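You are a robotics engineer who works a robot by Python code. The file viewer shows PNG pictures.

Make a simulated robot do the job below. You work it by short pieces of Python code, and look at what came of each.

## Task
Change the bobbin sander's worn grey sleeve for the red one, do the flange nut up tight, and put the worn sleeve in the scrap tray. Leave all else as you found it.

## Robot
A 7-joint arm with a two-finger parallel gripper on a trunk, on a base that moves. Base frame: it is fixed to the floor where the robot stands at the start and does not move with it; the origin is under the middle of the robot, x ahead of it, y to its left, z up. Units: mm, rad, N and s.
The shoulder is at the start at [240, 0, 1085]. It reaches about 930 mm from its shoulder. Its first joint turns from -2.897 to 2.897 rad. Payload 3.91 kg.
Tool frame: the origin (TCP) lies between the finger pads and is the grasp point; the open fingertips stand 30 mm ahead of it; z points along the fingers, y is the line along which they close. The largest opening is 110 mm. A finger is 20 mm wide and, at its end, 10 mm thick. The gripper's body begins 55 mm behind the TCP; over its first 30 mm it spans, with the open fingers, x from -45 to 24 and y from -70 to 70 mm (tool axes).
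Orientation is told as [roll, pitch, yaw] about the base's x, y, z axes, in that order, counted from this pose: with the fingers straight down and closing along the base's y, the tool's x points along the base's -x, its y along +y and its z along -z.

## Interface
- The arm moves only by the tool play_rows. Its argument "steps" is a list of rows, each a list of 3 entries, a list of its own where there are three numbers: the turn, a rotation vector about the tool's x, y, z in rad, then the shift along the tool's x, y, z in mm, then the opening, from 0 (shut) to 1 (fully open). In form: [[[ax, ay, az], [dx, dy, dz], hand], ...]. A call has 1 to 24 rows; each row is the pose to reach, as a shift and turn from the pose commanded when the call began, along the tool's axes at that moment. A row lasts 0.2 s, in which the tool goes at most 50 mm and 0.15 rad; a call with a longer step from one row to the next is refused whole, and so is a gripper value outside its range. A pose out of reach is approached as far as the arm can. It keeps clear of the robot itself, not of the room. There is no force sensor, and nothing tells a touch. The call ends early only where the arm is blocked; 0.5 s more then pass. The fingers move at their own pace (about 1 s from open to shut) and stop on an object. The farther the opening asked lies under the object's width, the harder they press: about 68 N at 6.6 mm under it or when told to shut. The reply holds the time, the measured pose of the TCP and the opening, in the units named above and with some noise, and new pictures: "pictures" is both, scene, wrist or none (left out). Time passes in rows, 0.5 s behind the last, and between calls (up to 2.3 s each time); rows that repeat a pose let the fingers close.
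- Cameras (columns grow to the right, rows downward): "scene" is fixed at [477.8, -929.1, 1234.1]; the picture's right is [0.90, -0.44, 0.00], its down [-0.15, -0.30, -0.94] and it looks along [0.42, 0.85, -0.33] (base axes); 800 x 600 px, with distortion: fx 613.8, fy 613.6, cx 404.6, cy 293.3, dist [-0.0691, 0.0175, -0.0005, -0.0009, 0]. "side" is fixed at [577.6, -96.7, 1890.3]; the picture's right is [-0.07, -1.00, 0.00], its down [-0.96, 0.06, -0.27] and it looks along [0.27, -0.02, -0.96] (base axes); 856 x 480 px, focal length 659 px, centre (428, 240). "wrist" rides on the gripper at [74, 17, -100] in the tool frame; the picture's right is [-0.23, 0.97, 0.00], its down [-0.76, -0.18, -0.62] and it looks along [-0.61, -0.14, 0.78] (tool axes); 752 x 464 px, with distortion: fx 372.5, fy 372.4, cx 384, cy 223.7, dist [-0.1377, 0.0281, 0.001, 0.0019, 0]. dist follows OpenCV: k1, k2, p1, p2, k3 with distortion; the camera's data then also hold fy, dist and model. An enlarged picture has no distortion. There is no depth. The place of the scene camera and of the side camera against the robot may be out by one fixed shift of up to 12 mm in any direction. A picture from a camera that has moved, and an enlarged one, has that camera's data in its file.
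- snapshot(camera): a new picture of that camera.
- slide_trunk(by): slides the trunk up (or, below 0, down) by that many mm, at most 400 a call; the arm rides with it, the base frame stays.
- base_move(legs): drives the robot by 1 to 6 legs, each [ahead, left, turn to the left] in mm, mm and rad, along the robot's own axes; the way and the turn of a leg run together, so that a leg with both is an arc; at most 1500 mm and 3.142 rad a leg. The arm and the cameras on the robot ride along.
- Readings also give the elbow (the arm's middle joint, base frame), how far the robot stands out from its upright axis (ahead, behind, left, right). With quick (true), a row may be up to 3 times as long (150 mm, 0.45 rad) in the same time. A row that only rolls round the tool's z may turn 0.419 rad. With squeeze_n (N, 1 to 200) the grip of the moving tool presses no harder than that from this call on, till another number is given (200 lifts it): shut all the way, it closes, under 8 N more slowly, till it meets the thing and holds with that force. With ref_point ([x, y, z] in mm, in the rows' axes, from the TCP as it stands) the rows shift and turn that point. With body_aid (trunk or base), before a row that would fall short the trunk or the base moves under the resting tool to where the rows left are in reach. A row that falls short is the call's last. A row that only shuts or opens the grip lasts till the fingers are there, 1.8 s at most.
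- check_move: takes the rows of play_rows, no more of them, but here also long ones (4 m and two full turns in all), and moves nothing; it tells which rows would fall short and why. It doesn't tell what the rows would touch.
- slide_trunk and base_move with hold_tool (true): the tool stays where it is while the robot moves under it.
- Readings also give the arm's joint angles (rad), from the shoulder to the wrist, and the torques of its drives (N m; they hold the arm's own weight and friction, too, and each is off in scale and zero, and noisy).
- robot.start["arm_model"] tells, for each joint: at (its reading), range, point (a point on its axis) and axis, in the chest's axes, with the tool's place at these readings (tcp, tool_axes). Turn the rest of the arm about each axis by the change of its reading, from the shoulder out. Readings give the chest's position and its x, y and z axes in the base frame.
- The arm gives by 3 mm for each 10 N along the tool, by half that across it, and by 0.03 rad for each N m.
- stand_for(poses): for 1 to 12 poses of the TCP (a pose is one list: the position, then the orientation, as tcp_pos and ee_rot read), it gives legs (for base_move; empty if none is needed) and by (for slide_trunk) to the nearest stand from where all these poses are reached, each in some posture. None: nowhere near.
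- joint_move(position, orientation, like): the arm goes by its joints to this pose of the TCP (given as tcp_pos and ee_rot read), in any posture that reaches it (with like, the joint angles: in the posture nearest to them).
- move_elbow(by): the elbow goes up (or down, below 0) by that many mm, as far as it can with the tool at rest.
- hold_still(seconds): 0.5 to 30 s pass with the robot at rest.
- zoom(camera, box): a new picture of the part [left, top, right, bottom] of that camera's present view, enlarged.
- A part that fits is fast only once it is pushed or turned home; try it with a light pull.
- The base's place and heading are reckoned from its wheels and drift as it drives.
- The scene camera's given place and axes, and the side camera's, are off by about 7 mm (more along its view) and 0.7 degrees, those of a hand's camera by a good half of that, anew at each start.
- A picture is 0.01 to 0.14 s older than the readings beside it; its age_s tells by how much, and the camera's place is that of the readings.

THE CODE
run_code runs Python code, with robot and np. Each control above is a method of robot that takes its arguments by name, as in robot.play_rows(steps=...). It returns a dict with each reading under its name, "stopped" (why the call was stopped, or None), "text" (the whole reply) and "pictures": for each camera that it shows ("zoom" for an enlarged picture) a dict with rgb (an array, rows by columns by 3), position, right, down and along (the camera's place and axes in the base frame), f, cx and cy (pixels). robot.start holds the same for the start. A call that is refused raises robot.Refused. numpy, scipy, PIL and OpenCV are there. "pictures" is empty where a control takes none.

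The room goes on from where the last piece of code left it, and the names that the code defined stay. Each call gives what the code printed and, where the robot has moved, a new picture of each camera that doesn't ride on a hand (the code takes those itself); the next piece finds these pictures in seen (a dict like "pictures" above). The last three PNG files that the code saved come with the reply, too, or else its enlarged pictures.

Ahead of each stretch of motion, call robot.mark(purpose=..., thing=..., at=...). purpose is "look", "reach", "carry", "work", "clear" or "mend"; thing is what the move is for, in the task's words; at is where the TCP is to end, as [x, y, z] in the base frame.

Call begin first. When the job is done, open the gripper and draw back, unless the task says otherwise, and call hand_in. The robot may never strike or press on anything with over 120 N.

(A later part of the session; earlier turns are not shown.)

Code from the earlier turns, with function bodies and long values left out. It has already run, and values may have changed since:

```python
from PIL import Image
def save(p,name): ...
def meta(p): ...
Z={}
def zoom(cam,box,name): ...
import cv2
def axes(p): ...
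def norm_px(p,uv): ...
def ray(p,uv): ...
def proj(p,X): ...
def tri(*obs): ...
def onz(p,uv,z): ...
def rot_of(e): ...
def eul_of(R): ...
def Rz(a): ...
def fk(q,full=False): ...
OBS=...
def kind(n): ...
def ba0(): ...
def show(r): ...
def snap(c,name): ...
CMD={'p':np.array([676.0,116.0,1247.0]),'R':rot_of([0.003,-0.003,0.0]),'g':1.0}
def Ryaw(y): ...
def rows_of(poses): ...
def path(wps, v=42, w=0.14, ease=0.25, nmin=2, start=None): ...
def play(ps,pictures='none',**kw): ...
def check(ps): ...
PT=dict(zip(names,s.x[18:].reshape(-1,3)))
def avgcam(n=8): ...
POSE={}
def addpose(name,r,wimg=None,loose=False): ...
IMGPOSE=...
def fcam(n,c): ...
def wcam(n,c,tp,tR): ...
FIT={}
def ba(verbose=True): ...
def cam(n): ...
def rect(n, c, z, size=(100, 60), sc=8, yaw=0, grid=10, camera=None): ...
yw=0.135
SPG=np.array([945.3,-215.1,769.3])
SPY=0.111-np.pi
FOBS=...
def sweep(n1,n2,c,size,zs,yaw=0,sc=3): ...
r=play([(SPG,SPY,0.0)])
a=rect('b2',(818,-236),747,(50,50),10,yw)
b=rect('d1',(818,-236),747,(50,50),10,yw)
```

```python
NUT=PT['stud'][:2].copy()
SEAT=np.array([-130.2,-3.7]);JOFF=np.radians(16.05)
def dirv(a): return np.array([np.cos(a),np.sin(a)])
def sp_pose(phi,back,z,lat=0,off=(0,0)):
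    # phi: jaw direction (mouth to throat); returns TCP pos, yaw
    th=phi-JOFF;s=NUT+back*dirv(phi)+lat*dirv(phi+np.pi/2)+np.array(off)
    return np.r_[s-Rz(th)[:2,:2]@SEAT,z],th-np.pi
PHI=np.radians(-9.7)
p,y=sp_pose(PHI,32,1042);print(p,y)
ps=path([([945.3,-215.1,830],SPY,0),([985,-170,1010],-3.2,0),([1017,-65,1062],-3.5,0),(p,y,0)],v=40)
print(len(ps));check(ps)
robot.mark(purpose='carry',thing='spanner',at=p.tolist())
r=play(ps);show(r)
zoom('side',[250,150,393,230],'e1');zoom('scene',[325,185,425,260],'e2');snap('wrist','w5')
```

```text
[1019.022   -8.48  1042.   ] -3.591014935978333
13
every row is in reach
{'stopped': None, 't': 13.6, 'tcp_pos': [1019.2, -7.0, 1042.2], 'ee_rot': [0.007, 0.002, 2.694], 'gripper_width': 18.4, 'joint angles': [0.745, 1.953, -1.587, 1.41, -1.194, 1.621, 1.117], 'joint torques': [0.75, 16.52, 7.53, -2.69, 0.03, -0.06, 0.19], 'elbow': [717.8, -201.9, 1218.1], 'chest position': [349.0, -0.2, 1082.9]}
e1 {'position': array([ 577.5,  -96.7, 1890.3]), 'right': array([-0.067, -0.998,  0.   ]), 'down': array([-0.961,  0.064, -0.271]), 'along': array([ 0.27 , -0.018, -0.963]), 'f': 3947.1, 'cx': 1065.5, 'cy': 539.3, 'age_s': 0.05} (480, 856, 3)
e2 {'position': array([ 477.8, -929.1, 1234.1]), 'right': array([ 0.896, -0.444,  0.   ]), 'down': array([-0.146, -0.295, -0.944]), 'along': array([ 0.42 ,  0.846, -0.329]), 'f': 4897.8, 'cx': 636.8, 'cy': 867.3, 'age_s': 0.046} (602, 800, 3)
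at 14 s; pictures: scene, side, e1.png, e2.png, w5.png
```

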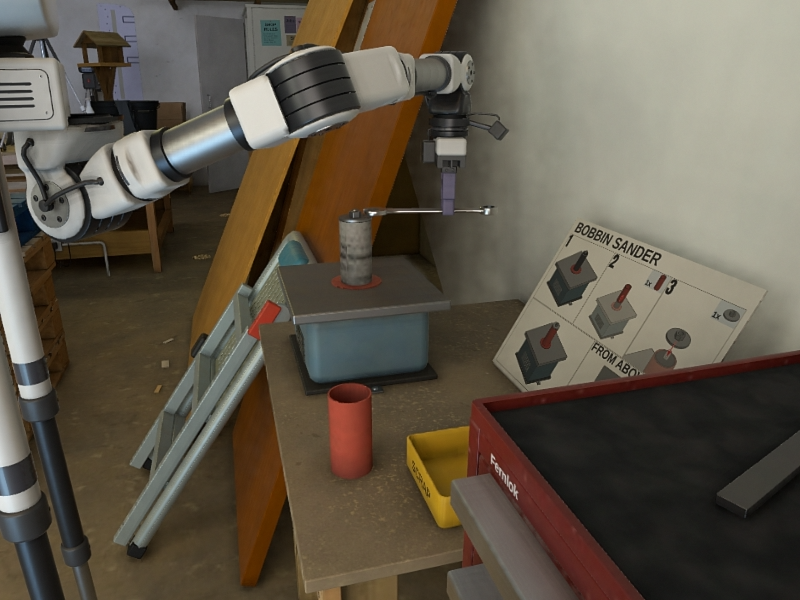

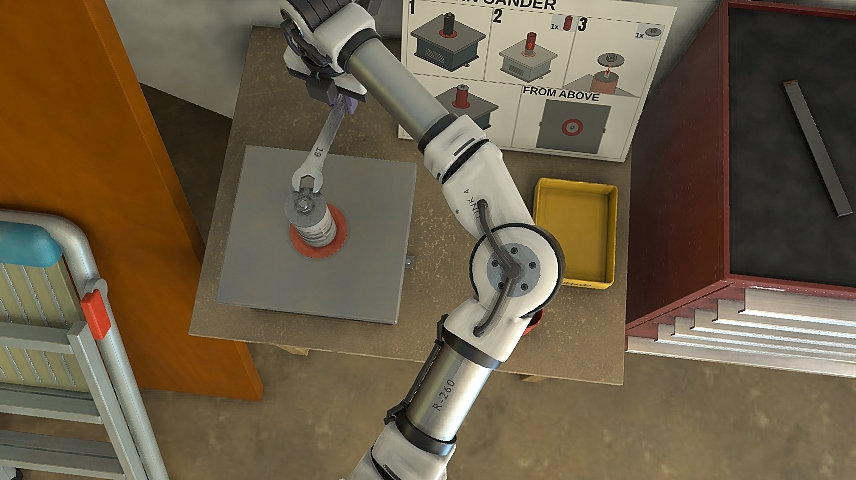

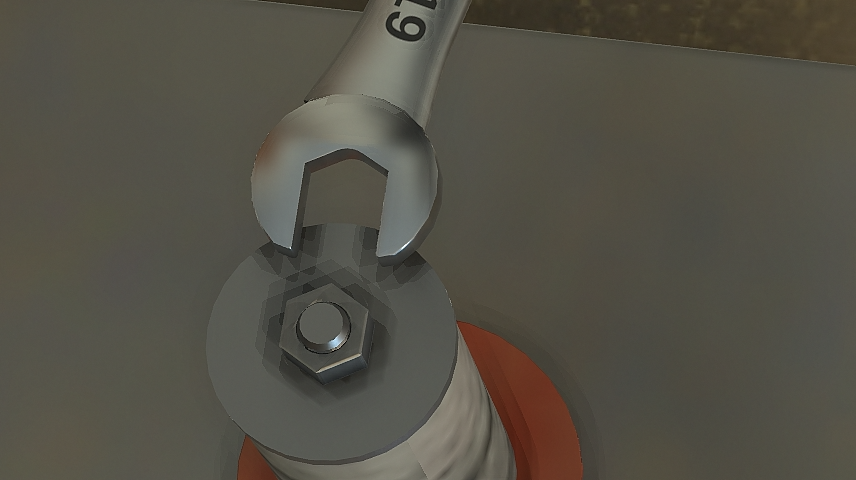

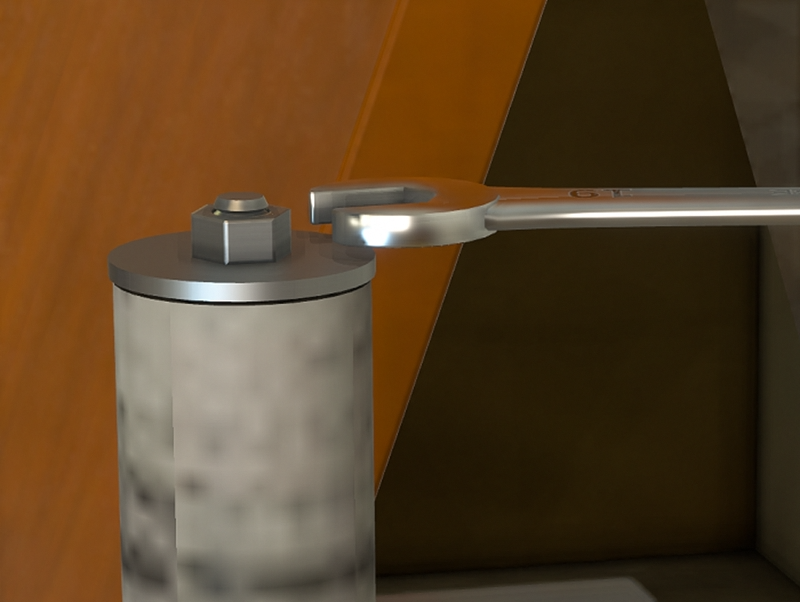

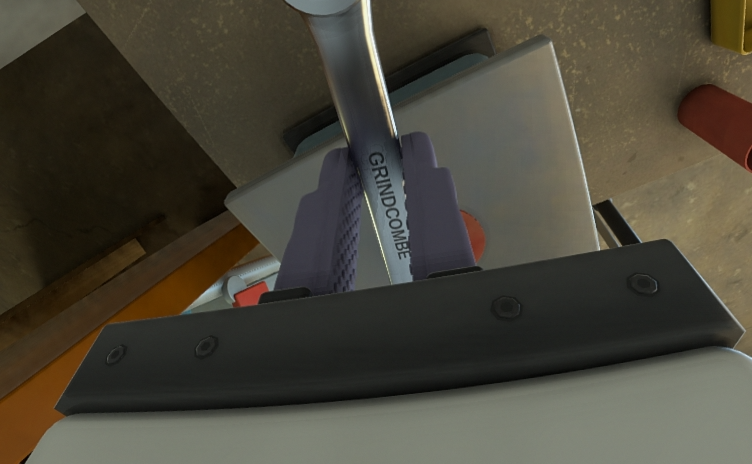

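```python
def T2(a,b): return tri((cam(a[0]),a[1]),(cam(b[0]),b[1]))
print('stud',T2(('e1',(320.5,323)),('e2',(241,196))))
print('v',T2(('e1',(319,371)),('e2',(225,223))),T2(('e1',(363,350)),('e2',(273,221))),T2(('e1',(368,309)),('e2',(290,210))),T2(('e1',(279,344)),('e2',(192,215))))
print('tipL',T2(('e1',(290,249)),('e2',(311,192))),'inL',T2(('e1',(305,164)),('e2',(404,187))),'tipR',T2(('e1',(377,256)),('e2',(333,209))))
zoom('scene',[340,195,400,230],'e3')
def vrect(n,c,yaw,size=(80,30),sc=10):
    W,H=int(size[0]*sc),int(size[1]*sc);u=(np.arange(W)-W/2)/sc;v=-(np.arange(H)-H/2)/sc;U,V=np.meshgrid(u,v)
    X=np.stack([c[0]+U*np.cos(yaw),c[1]+U*np.sin(yaw),c[2]+V],-1);uv=proj(cam(n),X).astype(np.float32)
    im=np.clip(cv2.remap(Z[n]['rgb'],uv[...,0],uv[...,1],cv2.INTER_CUBIC)*1.4,0,255).astype(np.uint8)
    for g in range(-100,101,5):
        for h in range(-100,101,5):
            cv2.drawMarker(im,(int(W/2+g*sc),int(H/2-h*sc)),(255,0,0) if g==0 or h==0 else (0,255,255),cv2.MARKER_CROSS,5,1)
    return im
c=NUT+20*dirv(PHI)
Image.fromarray(np.vstack([rect('e1',c,1017.2,(80,36),12,PHI),rect('e1',c,1020,(80,36),12,PHI)])).save('r1.png')
print(NUT)
```

```text
stud (array([ 868.65 ,   50.089, 1020.216]), [0.3, 0.3])
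v (array([ 862.102,   50.942, 1013.948]), [3.2, 3.2]) (array([ 867.365,   40.066, 1015.528]), [4.6, 4.6]) (array([ 873.664,   39.003, 1018.265]), [2.0, 2.0]) (array([ 863.795,   61.156, 1015.071]), [1.9, 1.9])
tipL (array([ 887.919,   57.134, 1018.134]), [0.4, 0.4]) inL (array([ 908.552,   53.334, 1018.155]), [0.3, 0.3]) tipR (array([ 884.675,   37.123, 1018.348]), [0.2, 0.2])
e3 {'position': array([ 477.8, -929.1, 1234.1]), 'right': array([ 0.896, -0.444,  0.   ]), 'down': array([-0.146, -0.295, -0.944]), 'along': array([ 0.42 ,  0.846, -0.329]), 'f': 8165.2, 'cx': 860.5, 'cy': 1377.8, 'age_s': 0.046} (602, 800, 3)
[868.601  50.144]
at 14 s; pictures: e3.png, r1.png
```

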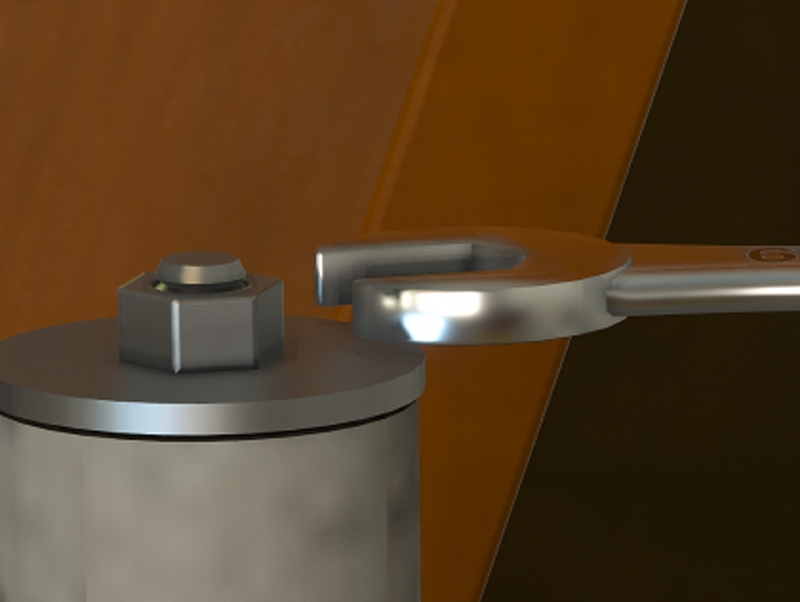

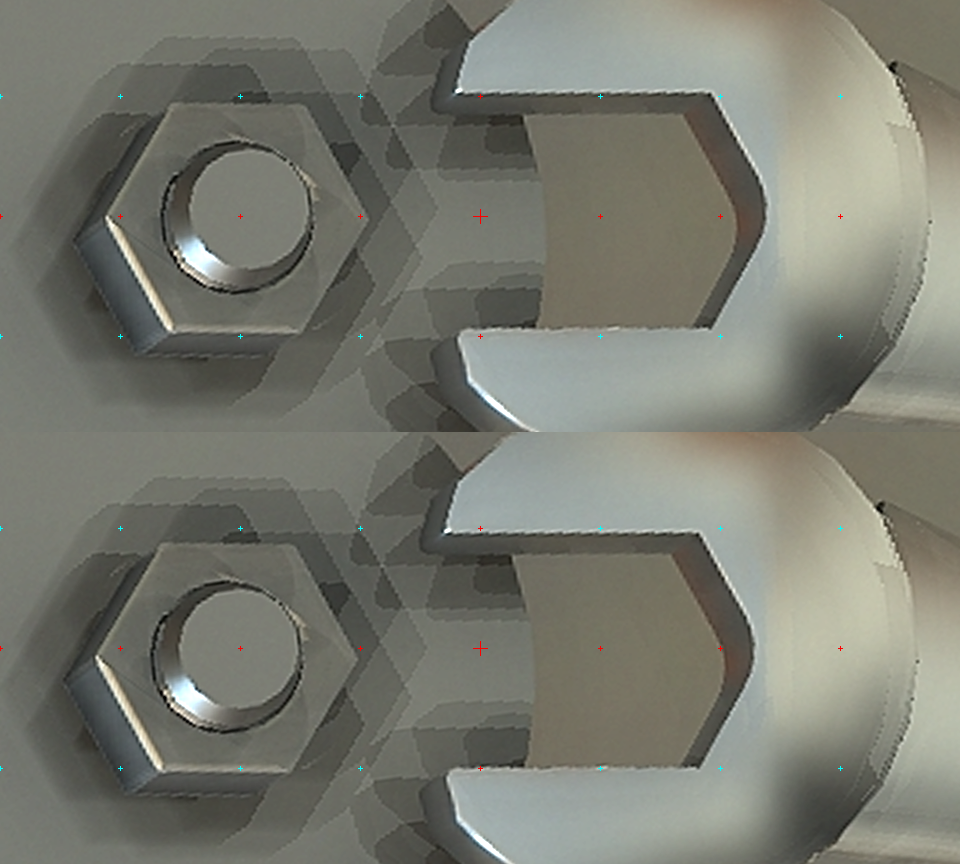

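```python
p1,y=sp_pose(PHI,26,1039.6,-0.2);p2,y=sp_pose(PHI,16.5,1039.4,-0.2)
robot.mark(purpose='carry',thing='spanner',at=p2.tolist())
r=play(path([(p1,y,0),(p2,y,0)],v=6));show(r)
zoom('side',[250,150,393,230],'e1');zoom('scene',[340,195,400,230],'e3')
Image.fromarray(rect('e1',NUT+20*dirv(PHI),1016.2,(80,36),12,PHI)).save('r1.png')
```

```text
{'stopped': None, 't': 15.0, 'tcp_pos': [1002.4, -5.0, 1039.3], 'ee_rot': [0.005, 0.0, 2.692], 'gripper_width': 18.4, 'joint angles': [0.784, 1.96, -1.573, 1.487, -1.185, 1.606, 1.155], 'joint torques': [0.72, 16.32, 7.59, -2.86, 0.05, 0.02, 0.16], 'elbow': [707.8, -210.6, 1221.0], 'chest position': [348.7, -0.1, 1082.9]}
e1 {'position': array([ 577.5,  -96.7, 1890.3]), 'right': array([-0.067, -0.998,  0.   ]), 'down': array([-0.961,  0.064, -0.271]), 'along': array([ 0.27 , -0.018, -0.963]), 'f': 3947.1, 'cx': 1065.5, 'cy': 539.3, 'age_s': 0.05} (480, 856, 3)
e3 {'position': array([ 477.8, -929.1, 1234.1]), 'right': array([ 0.896, -0.444,  0.   ]), 'down': array([-0.146, -0.295, -0.944]), 'along': array([ 0.42 ,  0.846, -0.329]), 'f': 8165.2, 'cx': 860.5, 'cy': 1377.8, 'age_s': 0.046} (602, 800, 3)
at 15 s; pictures: scene, side, e1.png, e3.png, r1.png
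```

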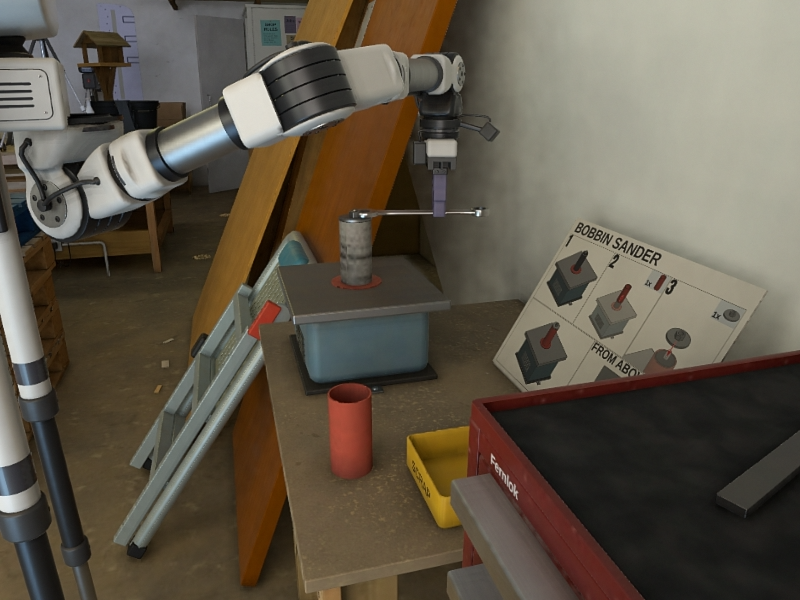

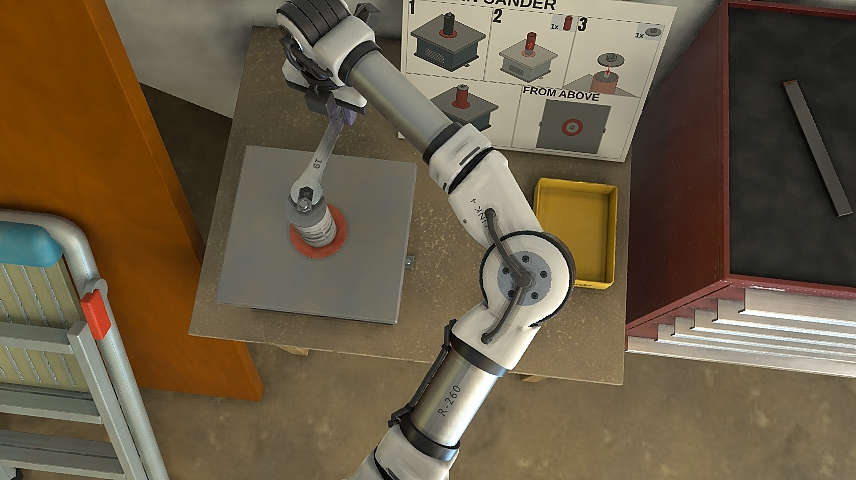

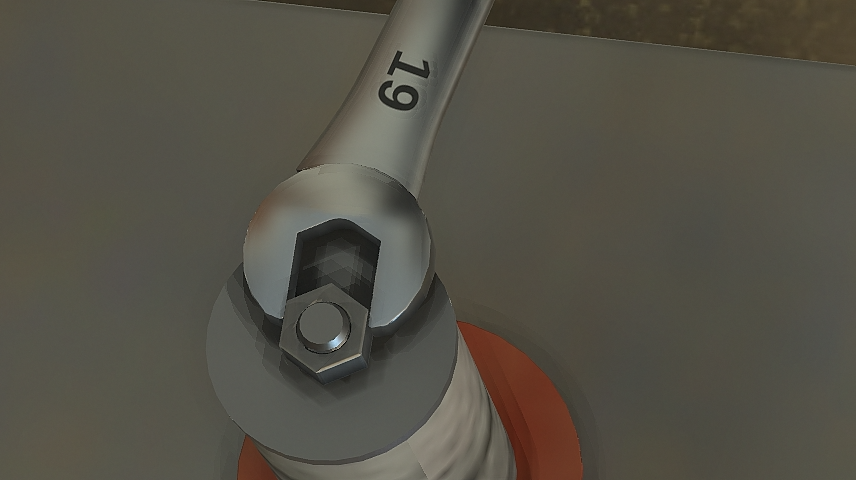

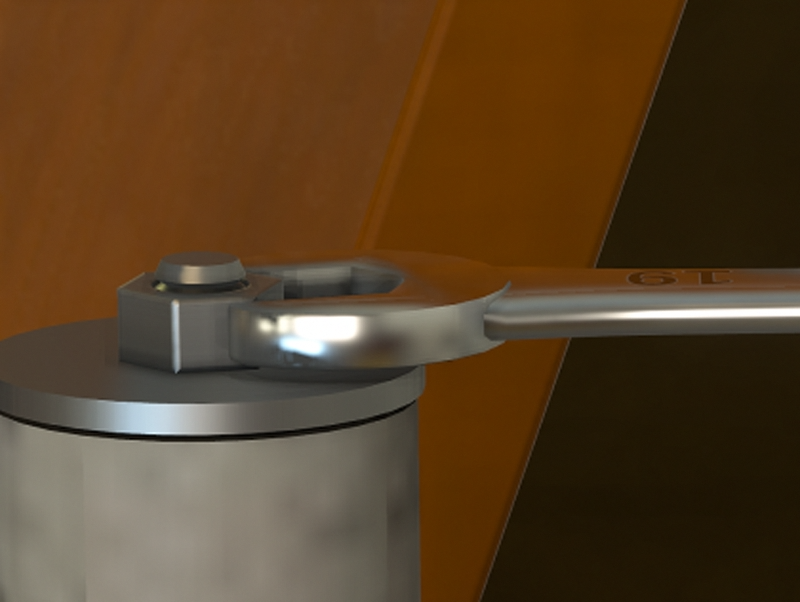

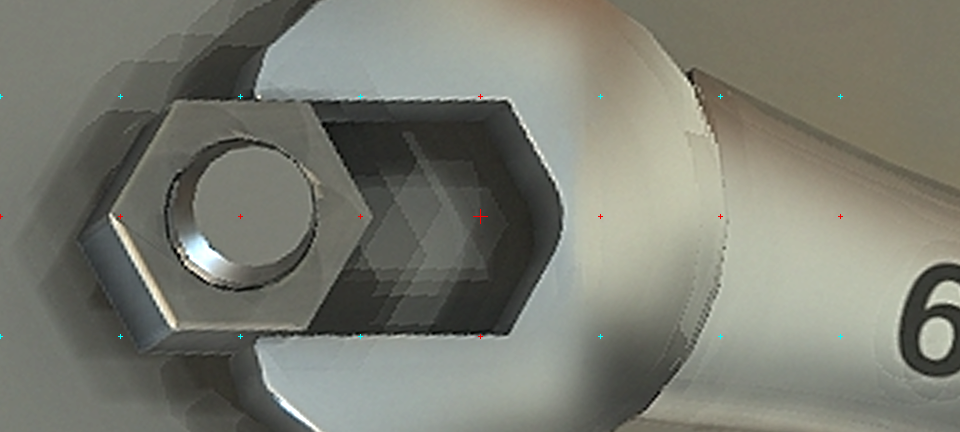

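```python
p3,y=sp_pose(PHI,0.6,1039.5,-0.2)
robot.mark(purpose='carry',thing='spanner',at=p3.tolist())
rb=play(path([(p3,y,0)],v=7));show(rb)
zoom('side',[250,150,393,230],'e1');im0=rect('e1',NUT,1016.2,(70,70),7,PHI)
def wrench(r,rb,about=None):
    q=r['joint angles'];P,R,pts,axs=fk(q,True);dt=np.array(r['joint torques'])-np.array(rb['joint torques'])
    tip=P+R[:,2]*26
    J=np.array([np.r_[np.cross(a,(tip-p)/1000),a] for a,p in zip(axs,pts)])
    W=1/np.array([.5,.8,.7,.3,.12,.12,.04]);pri=np.diag(1/np.array([100,100,30,.3,.3,5]))
    w=np.linalg.lstsq(np.vstack([J*W[:,None],pri]),np.r_[dt*W,np.zeros(6)],rcond=None)[0]
    arm=(np.array(r['tcp_pos'][:2])-NUT)/1000
    return w,arm[0]*w[1]-arm[1]*w[0]+w[5]
def arc(phi0,phi1,back,z,off,step=np.radians(2.5),g=0):
    n=max(1,int(np.ceil(abs(phi1-phi0)/step)));out=[]
    for a in np.linspace(phi0,phi1,n+1)[1:]:
        p,y=sp_pose(a,back,z,-0.2,off);out.append((p,y,g))
    return out
A=PHI+np.radians(6);ps=arc(PHI,A,0.6,1039.5,(0,0))
robot.mark(purpose='work',thing='flange nut',at=ps[-1][0].tolist())
r=play(ps);show(r);print(r['cmd'],wrench(r,rb))
zoom('side',[250,150,393,230],'e1');zoom('scene',[325,185,425,260],'e2')
Image.fromarray(np.hstack([im0,rect('e1',NUT,1016.2,(70,70),7,PHI)])).save('r1.png')
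```

```text
{'stopped': None, 't': 16.2, 'tcp_pos': [987.3, -2.6, 1038.9], 'ee_rot': [0.006, 0.0, 2.691], 'gripper_width': 18.4, 'joint angles': [0.817, 1.906, -1.503, 1.559, -1.237, 1.644, 1.215], 'joint torques': [-0.36, 15.65, 7.54, -1.96, 0.48, 0.11, 0.12], 'elbow': [704.2, -223.7, 1205.6], 'chest position': [348.6, -1.4, 1086.8]}
e1 {'position': array([ 577.5,  -96.7, 1890.3]), 'right': array([-0.067, -0.998,  0.   ]), 'down': array([-0.961,  0.064, -0.271]), 'along': array([ 0.27 , -0.018, -0.963]), 'f': 3947.1, 'cx': 1065.5, 'cy': 539.3, 'age_s': 0.05} (480, 856, 3)
{'stopped': None, 't': 17.3, 'tcp_pos': [991.2, 8.8, 1038.7], 'ee_rot': [0.006, 0.002, 2.784], 'gripper_width': 18.4, 'joint angles': [0.785, 1.901, -1.503, 1.539, -1.246, 1.651, 1.134], 'joint torques': [-3.27, 15.62, 9.04, -1.73, 0.45, -0.8, -0.19], 'elbow': [712.9, -216.3, 1203.7], 'chest position': [348.4, -1.7, 1086.6]}
(array([ 992.978,    9.391, 1039.5  ]), np.float64(-3.486295180858673), 0) (array([ 3.309,  4.029,  0.887, -0.271,  0.069,  0.311]), np.float64(0.9420494245534965))
e1 {'position': array([ 577.5,  -96.7, 1890.3]), 'right': array([-0.067, -0.998,  0.   ]), 'down': array([-0.961,  0.064, -0.271]), 'along': array([ 0.27 , -0.018, -0.963]), 'f': 3947.1, 'cx': 1065.5, 'cy': 539.3, 'age_s': 0.033} (480, 856, 3)
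e2 {'position': array([ 477.8, -929.1, 1234.1]), 'right': array([ 0.896, -0.444,  0.   ]), 'down': array([-0.146, -0.295, -0.944]), 'along': array([ 0.42 ,  0.846, -0.329]), 'f': 4897.8, 'cx': 636.8, 'cy': 867.3, 'age_s': 0.029} (602, 800, 3)
at 17 s; pictures: scene, side, e1.png, e2.png, r1.png
```

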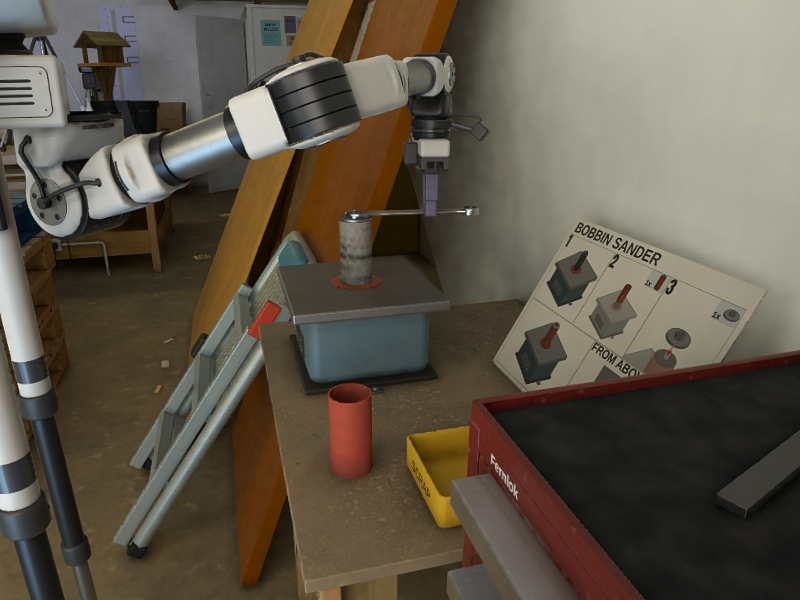

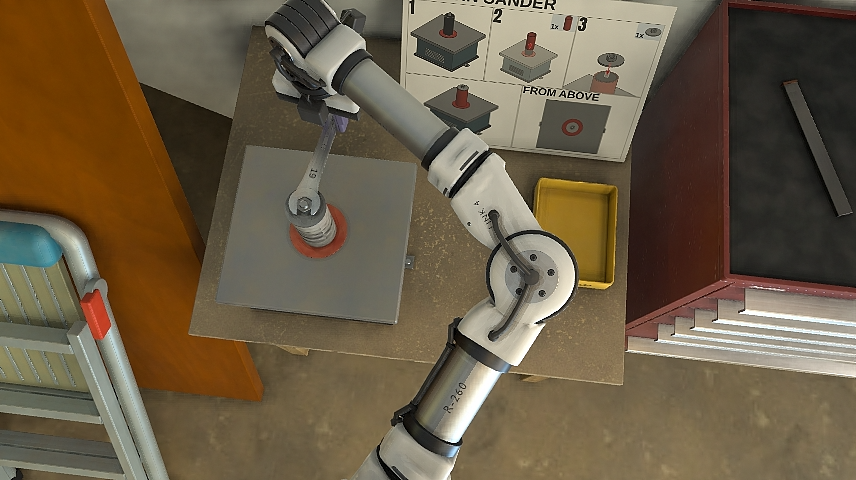

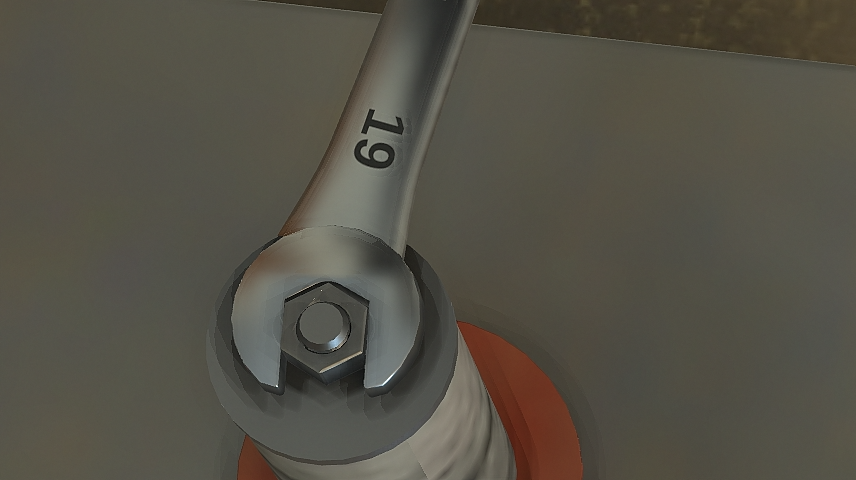

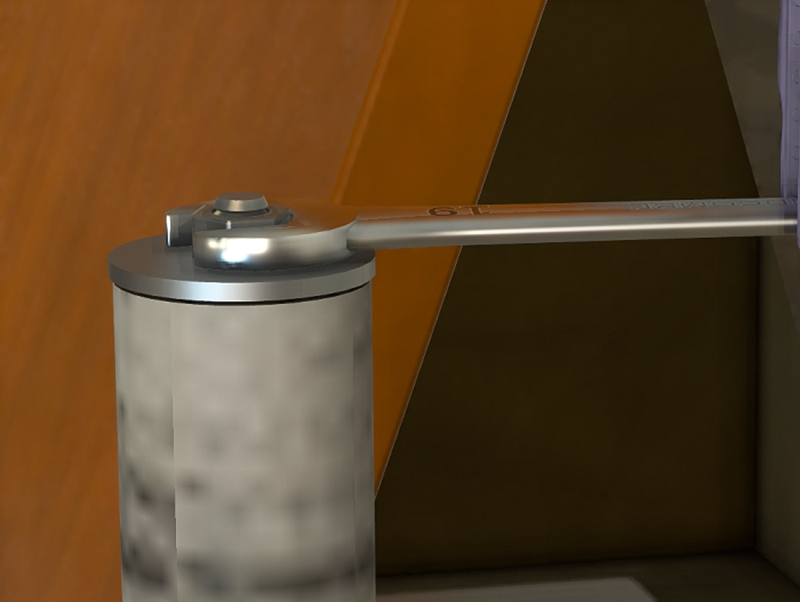

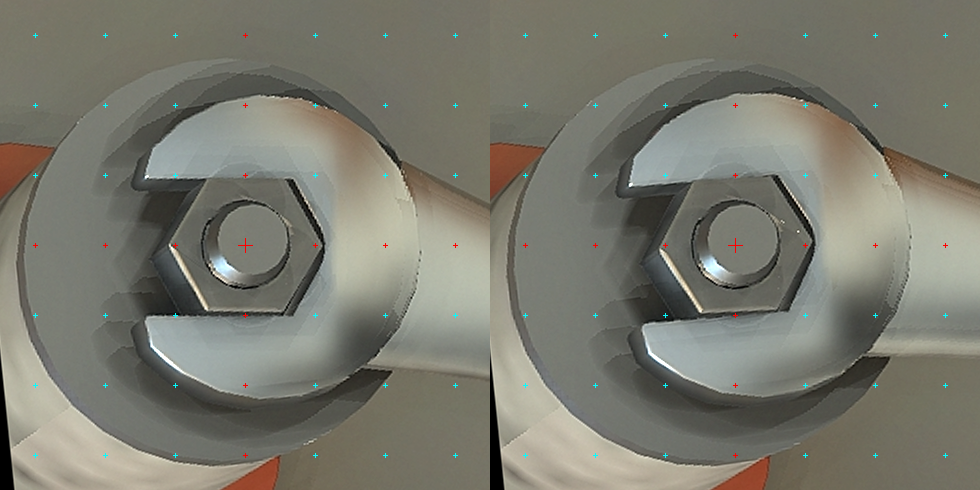

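```python
def turn_to(deg,back=0.6,z=1039.5,off=(0,0),step=2.5,base=None,pics=True):
    global A
    A1=PHI+np.radians(deg);ps=arc(A,A1,back,z,off,np.radians(step));A=A1
    robot.mark(purpose='work',thing='flange nut',at=ps[-1][0].tolist())
    r=play(ps);show(r);print(r['cmd'],wrench(r,base or rb))
    if pics:
        Z['e1']=robot.zoom(camera='side',box=[250,150,393,230])['pictures']['zoom'];zoom('scene',[325,185,425,260],'e2')
        Image.fromarray(np.hstack([im0,rect('e1',NUT,1016.2,(70,70),7,PHI)])).save('r1.png')
    return r
r=turn_to(10,step=2)
```

```text
{'stopped': None, 't': 17.9, 'tcp_pos': [994.6, 17.2, 1038.8], 'ee_rot': [0.006, -0.002, 2.848], 'gripper_width': 18.4, 'joint angles': [0.763, 1.895, -1.501, 1.527, -1.25, 1.658, 1.077], 'joint torques': [-3.75, 15.65, 9.04, -0.89, 0.94, -0.72, 0.0], 'elbow': [717.4, -211.9, 1204.3], 'chest position': [348.5, -1.7, 1086.6]}
(array([ 995.518,   18.167, 1039.5  ]), np.float64(-3.4164820107789), 0) (array([ 0.929,  5.454,  0.477, -0.299, -0.043,  0.124]), np.float64(0.8415501422497621))
e2 {'position': array([ 477.8, -929.1, 1234.1]), 'right': array([ 0.896, -0.444,  0.   ]), 'down': array([-0.146, -0.295, -0.944]), 'along': array([ 0.42 ,  0.846, -0.329]), 'f': 4897.8, 'cx': 636.8, 'cy': 867.3, 'age_s': 0.046} (602, 800, 3)
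at 18 s; pictures: scene, side, e2.png, r1.png
```

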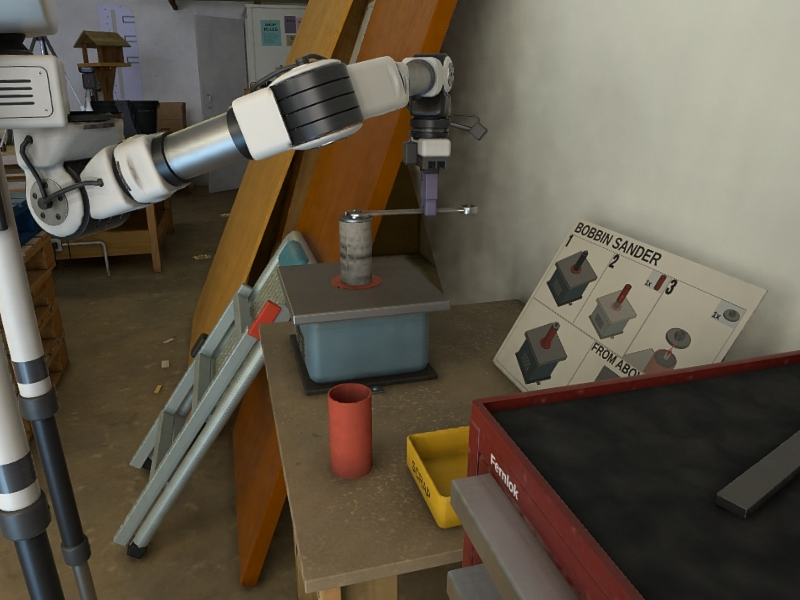

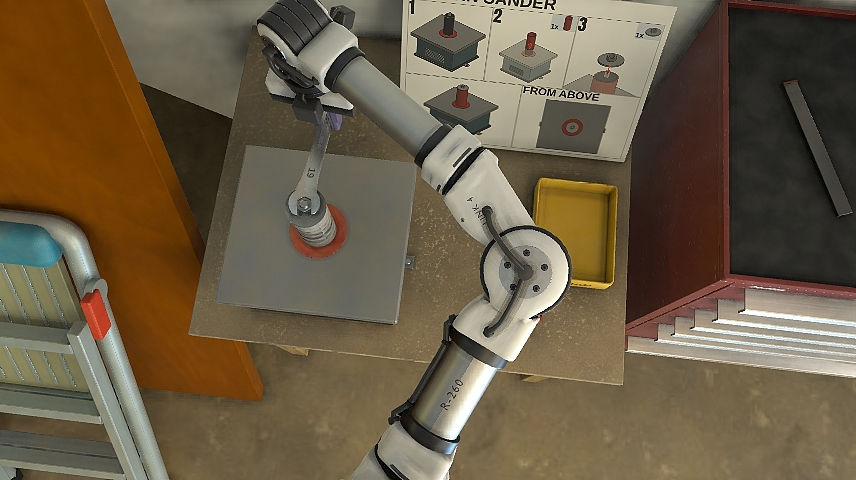

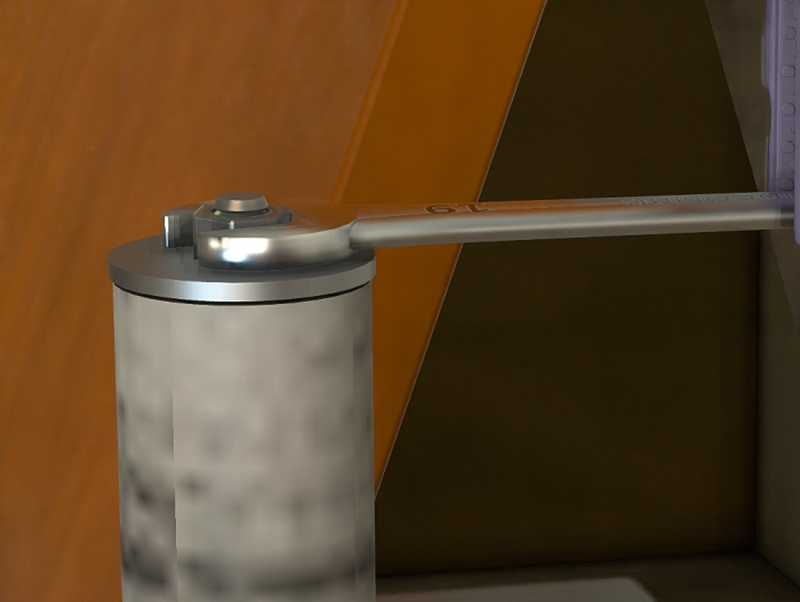

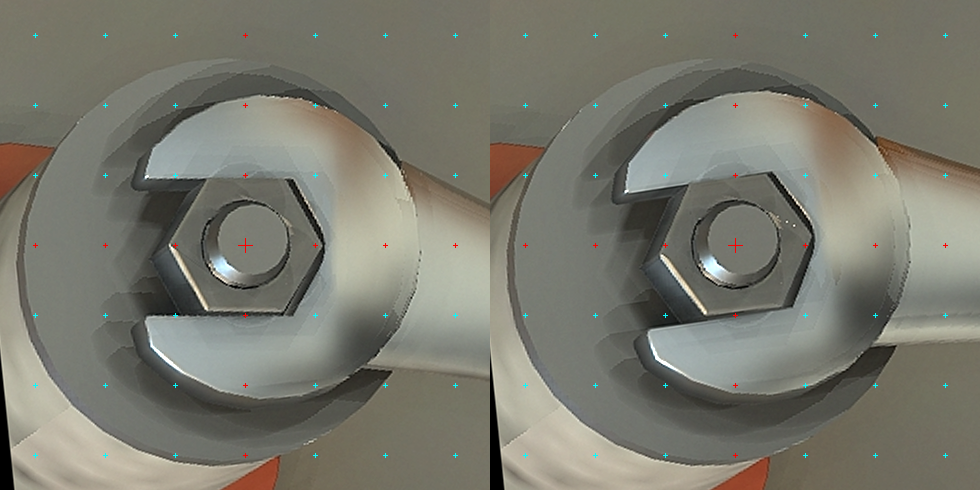

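```python
r=turn_to(40,step=5)
```

```text
{'stopped': None, 't': 19.6, 'tcp_pos': [994.1, 87.2, 1038.9], 'ee_rot': [0.003, 0.002, -2.886], 'gripper_width': 18.4, 'joint angles': [0.621, 1.868, -1.48, 1.503, -1.281, 1.681, 0.654], 'joint torques': [0.42, 15.54, 8.1, -2.03, 0.38, -0.25, 0.33], 'elbow': [748.4, -172.4, 1194.5], 'chest position': [348.4, -1.5, 1086.6]}
(array([ 994.503,   85.909, 1039.5  ]), np.float64(-2.892883235180601), 0) (array([ 0.194, -0.004, -0.206,  0.205, -0.207, -0.208]), np.float64(-0.21601545921592857))
e2 {'position': array([ 477.8, -929.1, 1234.1]), 'right': array([ 0.896, -0.444,  0.   ]), 'down': array([-0.146, -0.295, -0.944]), 'along': array([ 0.42 ,  0.846, -0.329]), 'f': 4897.8, 'cx': 636.8, 'cy': 867.3, 'age_s': 0.029} (602, 800, 3)
at 20 s; pictures: scene, side, e2.png, r1.png
```

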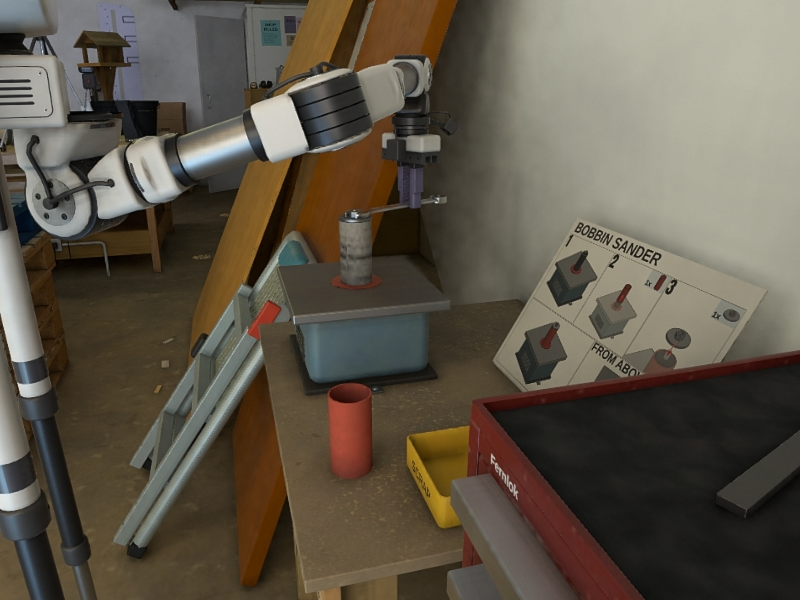

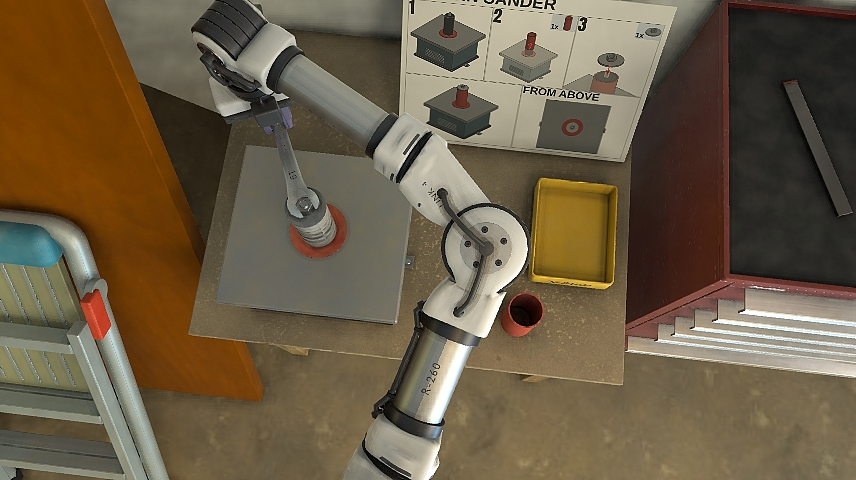

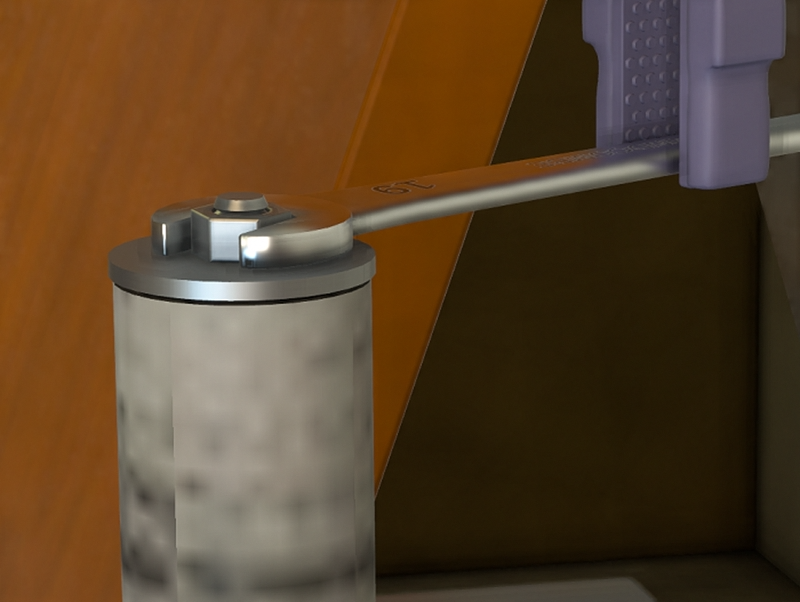

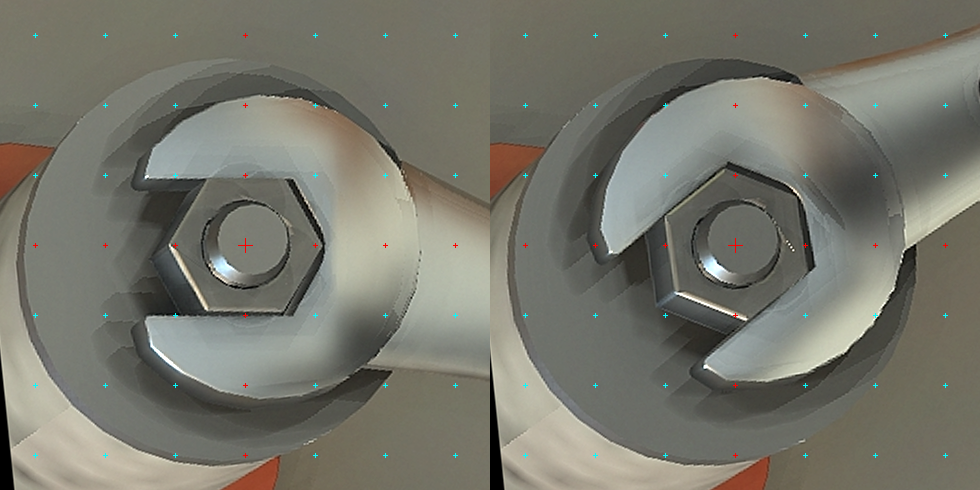

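```python
pa,ya=sp_pose(A,12,1042,-0.2);pb,_=sp_pose(A,28,1062,-0.2)
ps=path([(pa,ya,0),(pb,ya,0)],v=14,nmin=3)
ps+=path([([1005,-30,1068],-2.95,0),([965,-190,980],-3.02,0),([945.3,-215.1,830],SPY,0),([945.3,-215.1,782],SPY,0)],v=42,start=ps[-1])
ps+=[(np.array([945.3,-215.1,773]),SPY,0),(np.array([945.3,-215.1,769.4]),SPY,0)]
print(len(ps));check(ps)
robot.mark(purpose='carry',thing='spanner',at=SPG.tolist())
r=play(ps);show(r)
zoom('scene',[375,370,525,460],'d2');zoom('side',[440,235,545,295],'d1')
```

```text
22
every row is in reach
{'stopped': None, 't': 24.2, 'tcp_pos': [944.9, -214.8, 770.7], 'ee_rot': [0.004, -0.001, -3.032], 'gripper_width': 18.4, 'joint angles': [1.206, 1.494, -1.782, 1.604, -1.66, 1.365, 0.305], 'joint torques': [0.61, 15.8, 7.33, 0.18, -0.05, -0.11, 0.2], 'elbow': [607.5, -322.0, 1049.2], 'chest position': [348.3, -1.3, 1086.7]}
d2 {'position': array([ 477.8, -929.1, 1234.1]), 'right': array([ 0.896, -0.444,  0.   ]), 'down': array([-0.146, -0.295, -0.944]), 'along': array([ 0.42 ,  0.846, -0.329]), 'f': 3247.5, 'cx': 157.2, 'cy': -347.5, 'age_s': 0.028} (602, 800, 3)
d1 {'position': array([ 577.5,  -96.7, 1890.3]), 'right': array([-0.067, -0.998,  0.   ]), 'down': array([-0.961,  0.064, -0.271]), 'along': array([ 0.27 , -0.018, -0.963]), 'f': 5275.2, 'cx': -88.0, 'cy': 40.0, 'age_s': 0.032} (480, 856, 3)
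at 24 s; pictures: scene, side, d2.png, d1.png
```

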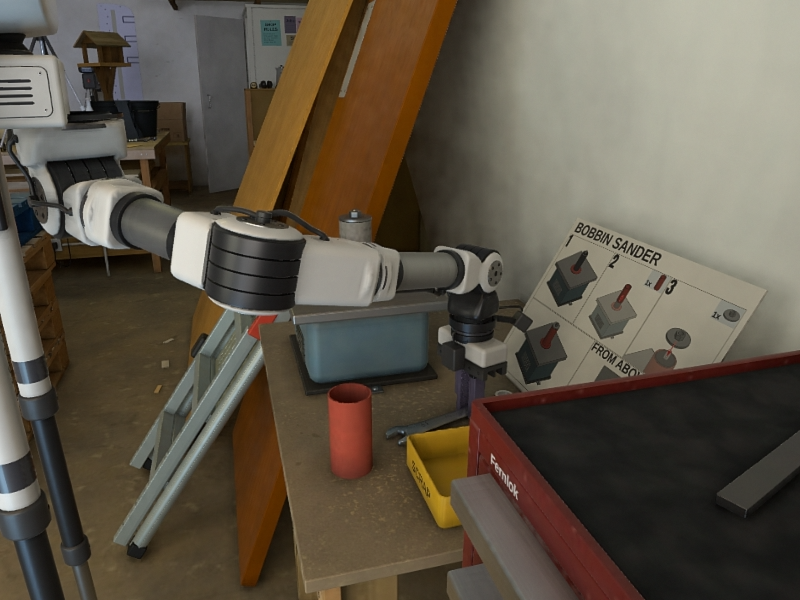

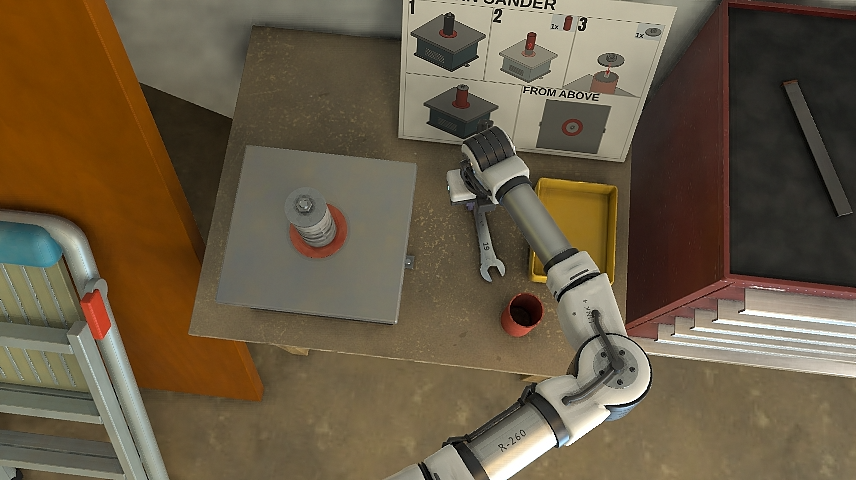

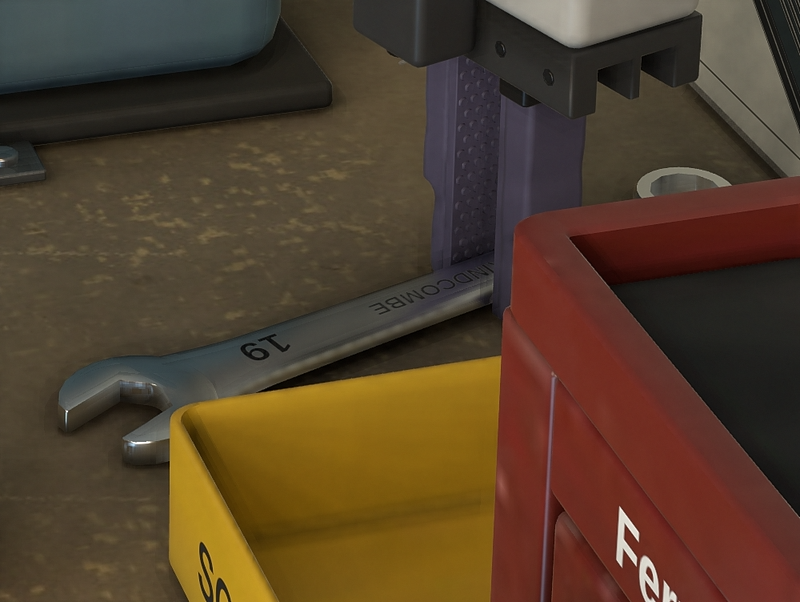

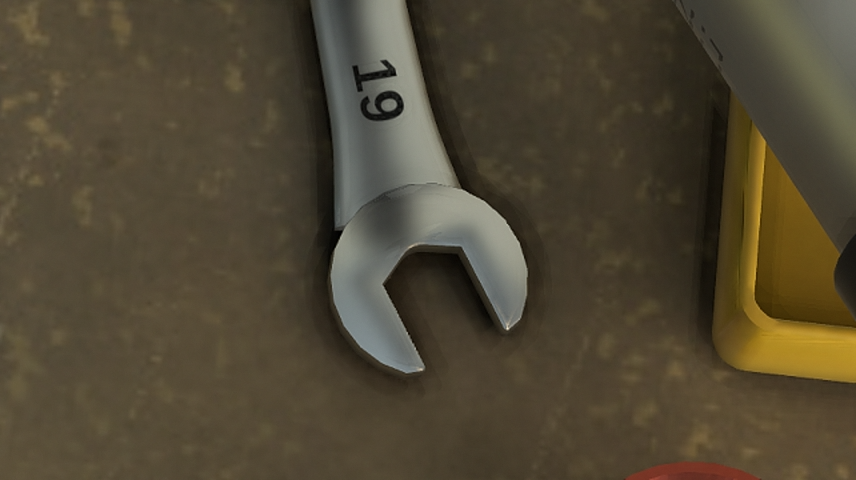

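```python
def hexfit(n,z,c=None,camera=None,rng=2.0):
    c=NUT if c is None else c
    sc=12;im=rect(n,c,z,(36,36),sc,0,0,camera).astype(np.float32).mean(2);im=cv2.GaussianBlur(im,(0,0),1.5)
    gx=cv2.Sobel(im,cv2.CV_32F,1,0);gy=-cv2.Sobel(im,cv2.CV_32F,0,1);best=[]
    from scipy.ndimage import map_coordinates as mc
    t=np.linspace(-4.5,4.5,13)
    for a in np.radians(np.arange(0,60,1.)):
        an=a+np.radians(30+60*np.arange(6));N=np.stack([np.cos(an),np.sin(an)],1);Tn=np.stack([-N[:,1],N[:,0]],1)
        P=N[:,None]*9.45+Tn[:,None]*t[None,:,None]
        d=np.arange(-rng,rng+.01,.2);DX,DY=np.meshgrid(d,d)
        X=P[None,...,0]+DX.reshape(-1,1,1);Y=P[None,...,1]+DY.reshape(-1,1,1)
        co=[18*sc-Y*sc,18*sc+X*sc];g=mc(gx,co,order=1)*N[None,:,None,0]+mc(gy,co,order=1)*N[None,:,None,1]
        s=np.sqrt(np.abs(g.mean(2))).sum(1);i=s.argmax();best.append((s[i],np.degrees(a),DX.ravel()[i],DY.ravel()[i]))
    return np.array(max(best))
Z['e1']=robot.zoom(camera='side',box=[250,150,393,230])['pictures']['zoom']
h=hexfit('e1',1016.7);print(h,hexfit('a1',1016.5))
Image.fromarray(rect('e1',NUT,1016.7,(40,40),12)).save('r1.png')
Y0=np.radians(h[1]-300);G=0.29
if Y0>-4.4: Y0-=np.pi/3
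print(Y0)
NZ=1038.6
ps=path([([945.3,-215.1,830],SPY,G),([920,-150,1010],-3.7,G),([878,10,1085],-4.5,G),(np.r_[NUT,1062],Y0,G)],start=(SPG,SPY,G))
ps=[(CMD['p'].copy(),SPY,G)]+ps+[(np.r_[NUT,1048],Y0,G),(np.r_[NUT,NZ],Y0,G)]
print(len(ps));check(ps)
```

```text
[54.356 29.    -0.2   -0.   ] [50.078 50.    -0.2   -0.2  ]
-4.729842272904633
20
every row is in reach
at 24 s; pictures: scene, side, r1.png
```

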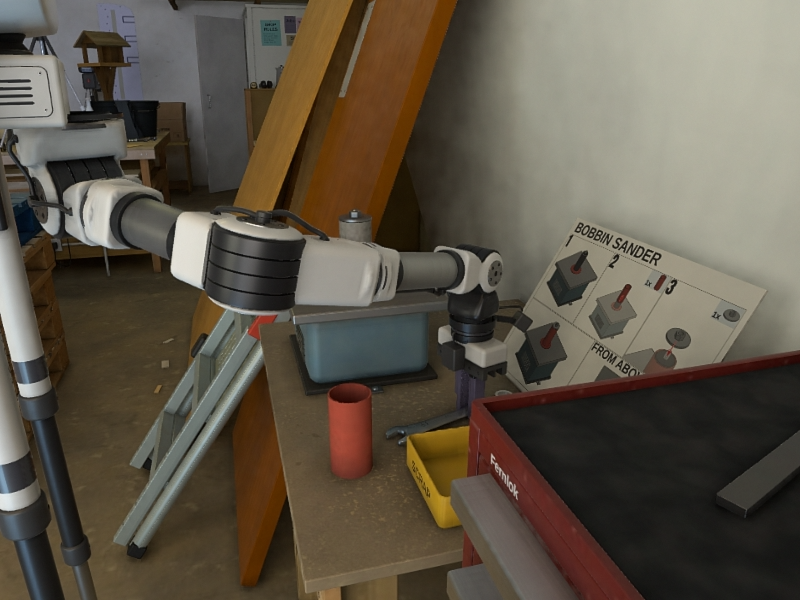

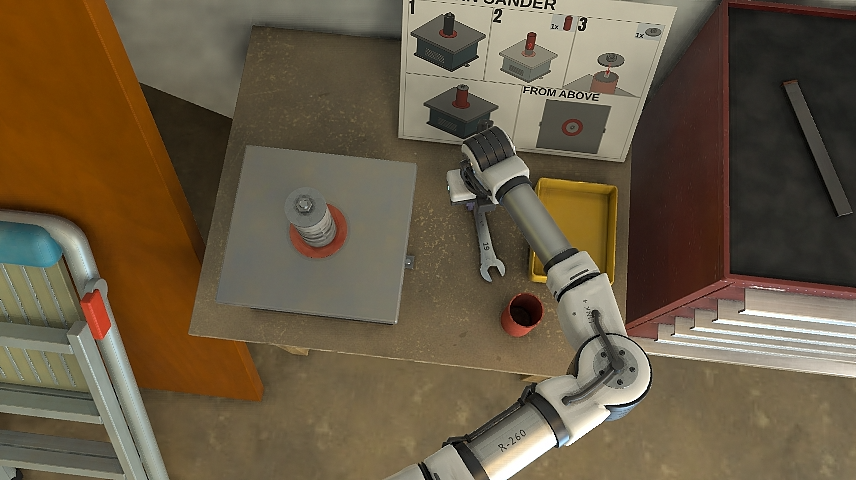

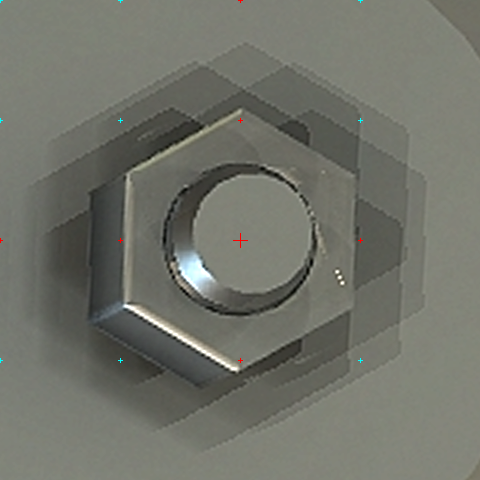

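```python
robot.mark(purpose='clear',thing='spanner',at=SPG.tolist())
r=play(ps[:1])
robot.mark(purpose='reach',thing='flange nut',at=[NUT[0],NUT[1],NZ])
r=play(ps[1:]);show(r)
def wrist(name,r):
    snap('wrist',name);addpose(name,r,name);IMGPOSE[name]=name;FIT['T'][name]=(POSE[name]['p'],POSE[name]['R'])
def wzoom(box,name,pose):
    zoom('wrist',box,name);IMGPOSE[name]=pose
wrist('w6',r);wzoom([290,70,470,230],'w6a','w6');zoom('scene',[315,165,395,235],'f1');IMGPOSE['f1']='w6'
```

```text
{'stopped': None, 't': 29.1, 'tcp_pos': [866.6, 52.5, 1038.5], 'ee_rot': [0.0, 0.006, 1.549], 'gripper_width': 32.3, 'joint angles': [0.941, 1.937, -1.372, 1.991, -1.159, 1.597, 2.683], 'joint torques': [0.33, 10.65, 5.54, -2.41, -0.08, -0.2, 0.17], 'elbow': [673.6, -250.7, 1219.5], 'chest position': [348.0, -1.4, 1085.8]}
w6a {'position': array([ 847.9,  -22. , 1139. ]), 'right': array([-0.969,  0.248, -0.002]), 'down': array([0.193, 0.76 , 0.62 ]), 'along': array([ 0.156,  0.6  , -0.785]), 'f': 1031.3, 'cx': 388.2, 'cy': 441.1, 'age_s': 0.053} (459, 752, 3)
f1 {'position': array([ 477.8, -929.1, 1234.1]), 'right': array([ 0.896, -0.444,  0.   ]), 'down': array([-0.146, -0.295, -0.944]), 'along': array([ 0.42 ,  0.846, -0.329]), 'f': 5235.3, 'cx': 824.5, 'cy': 1099.0, 'age_s': 0.044} (602, 800, 3)
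at 29 s; pictures: scene, side, w6.png, w6a.png, f1.png
```

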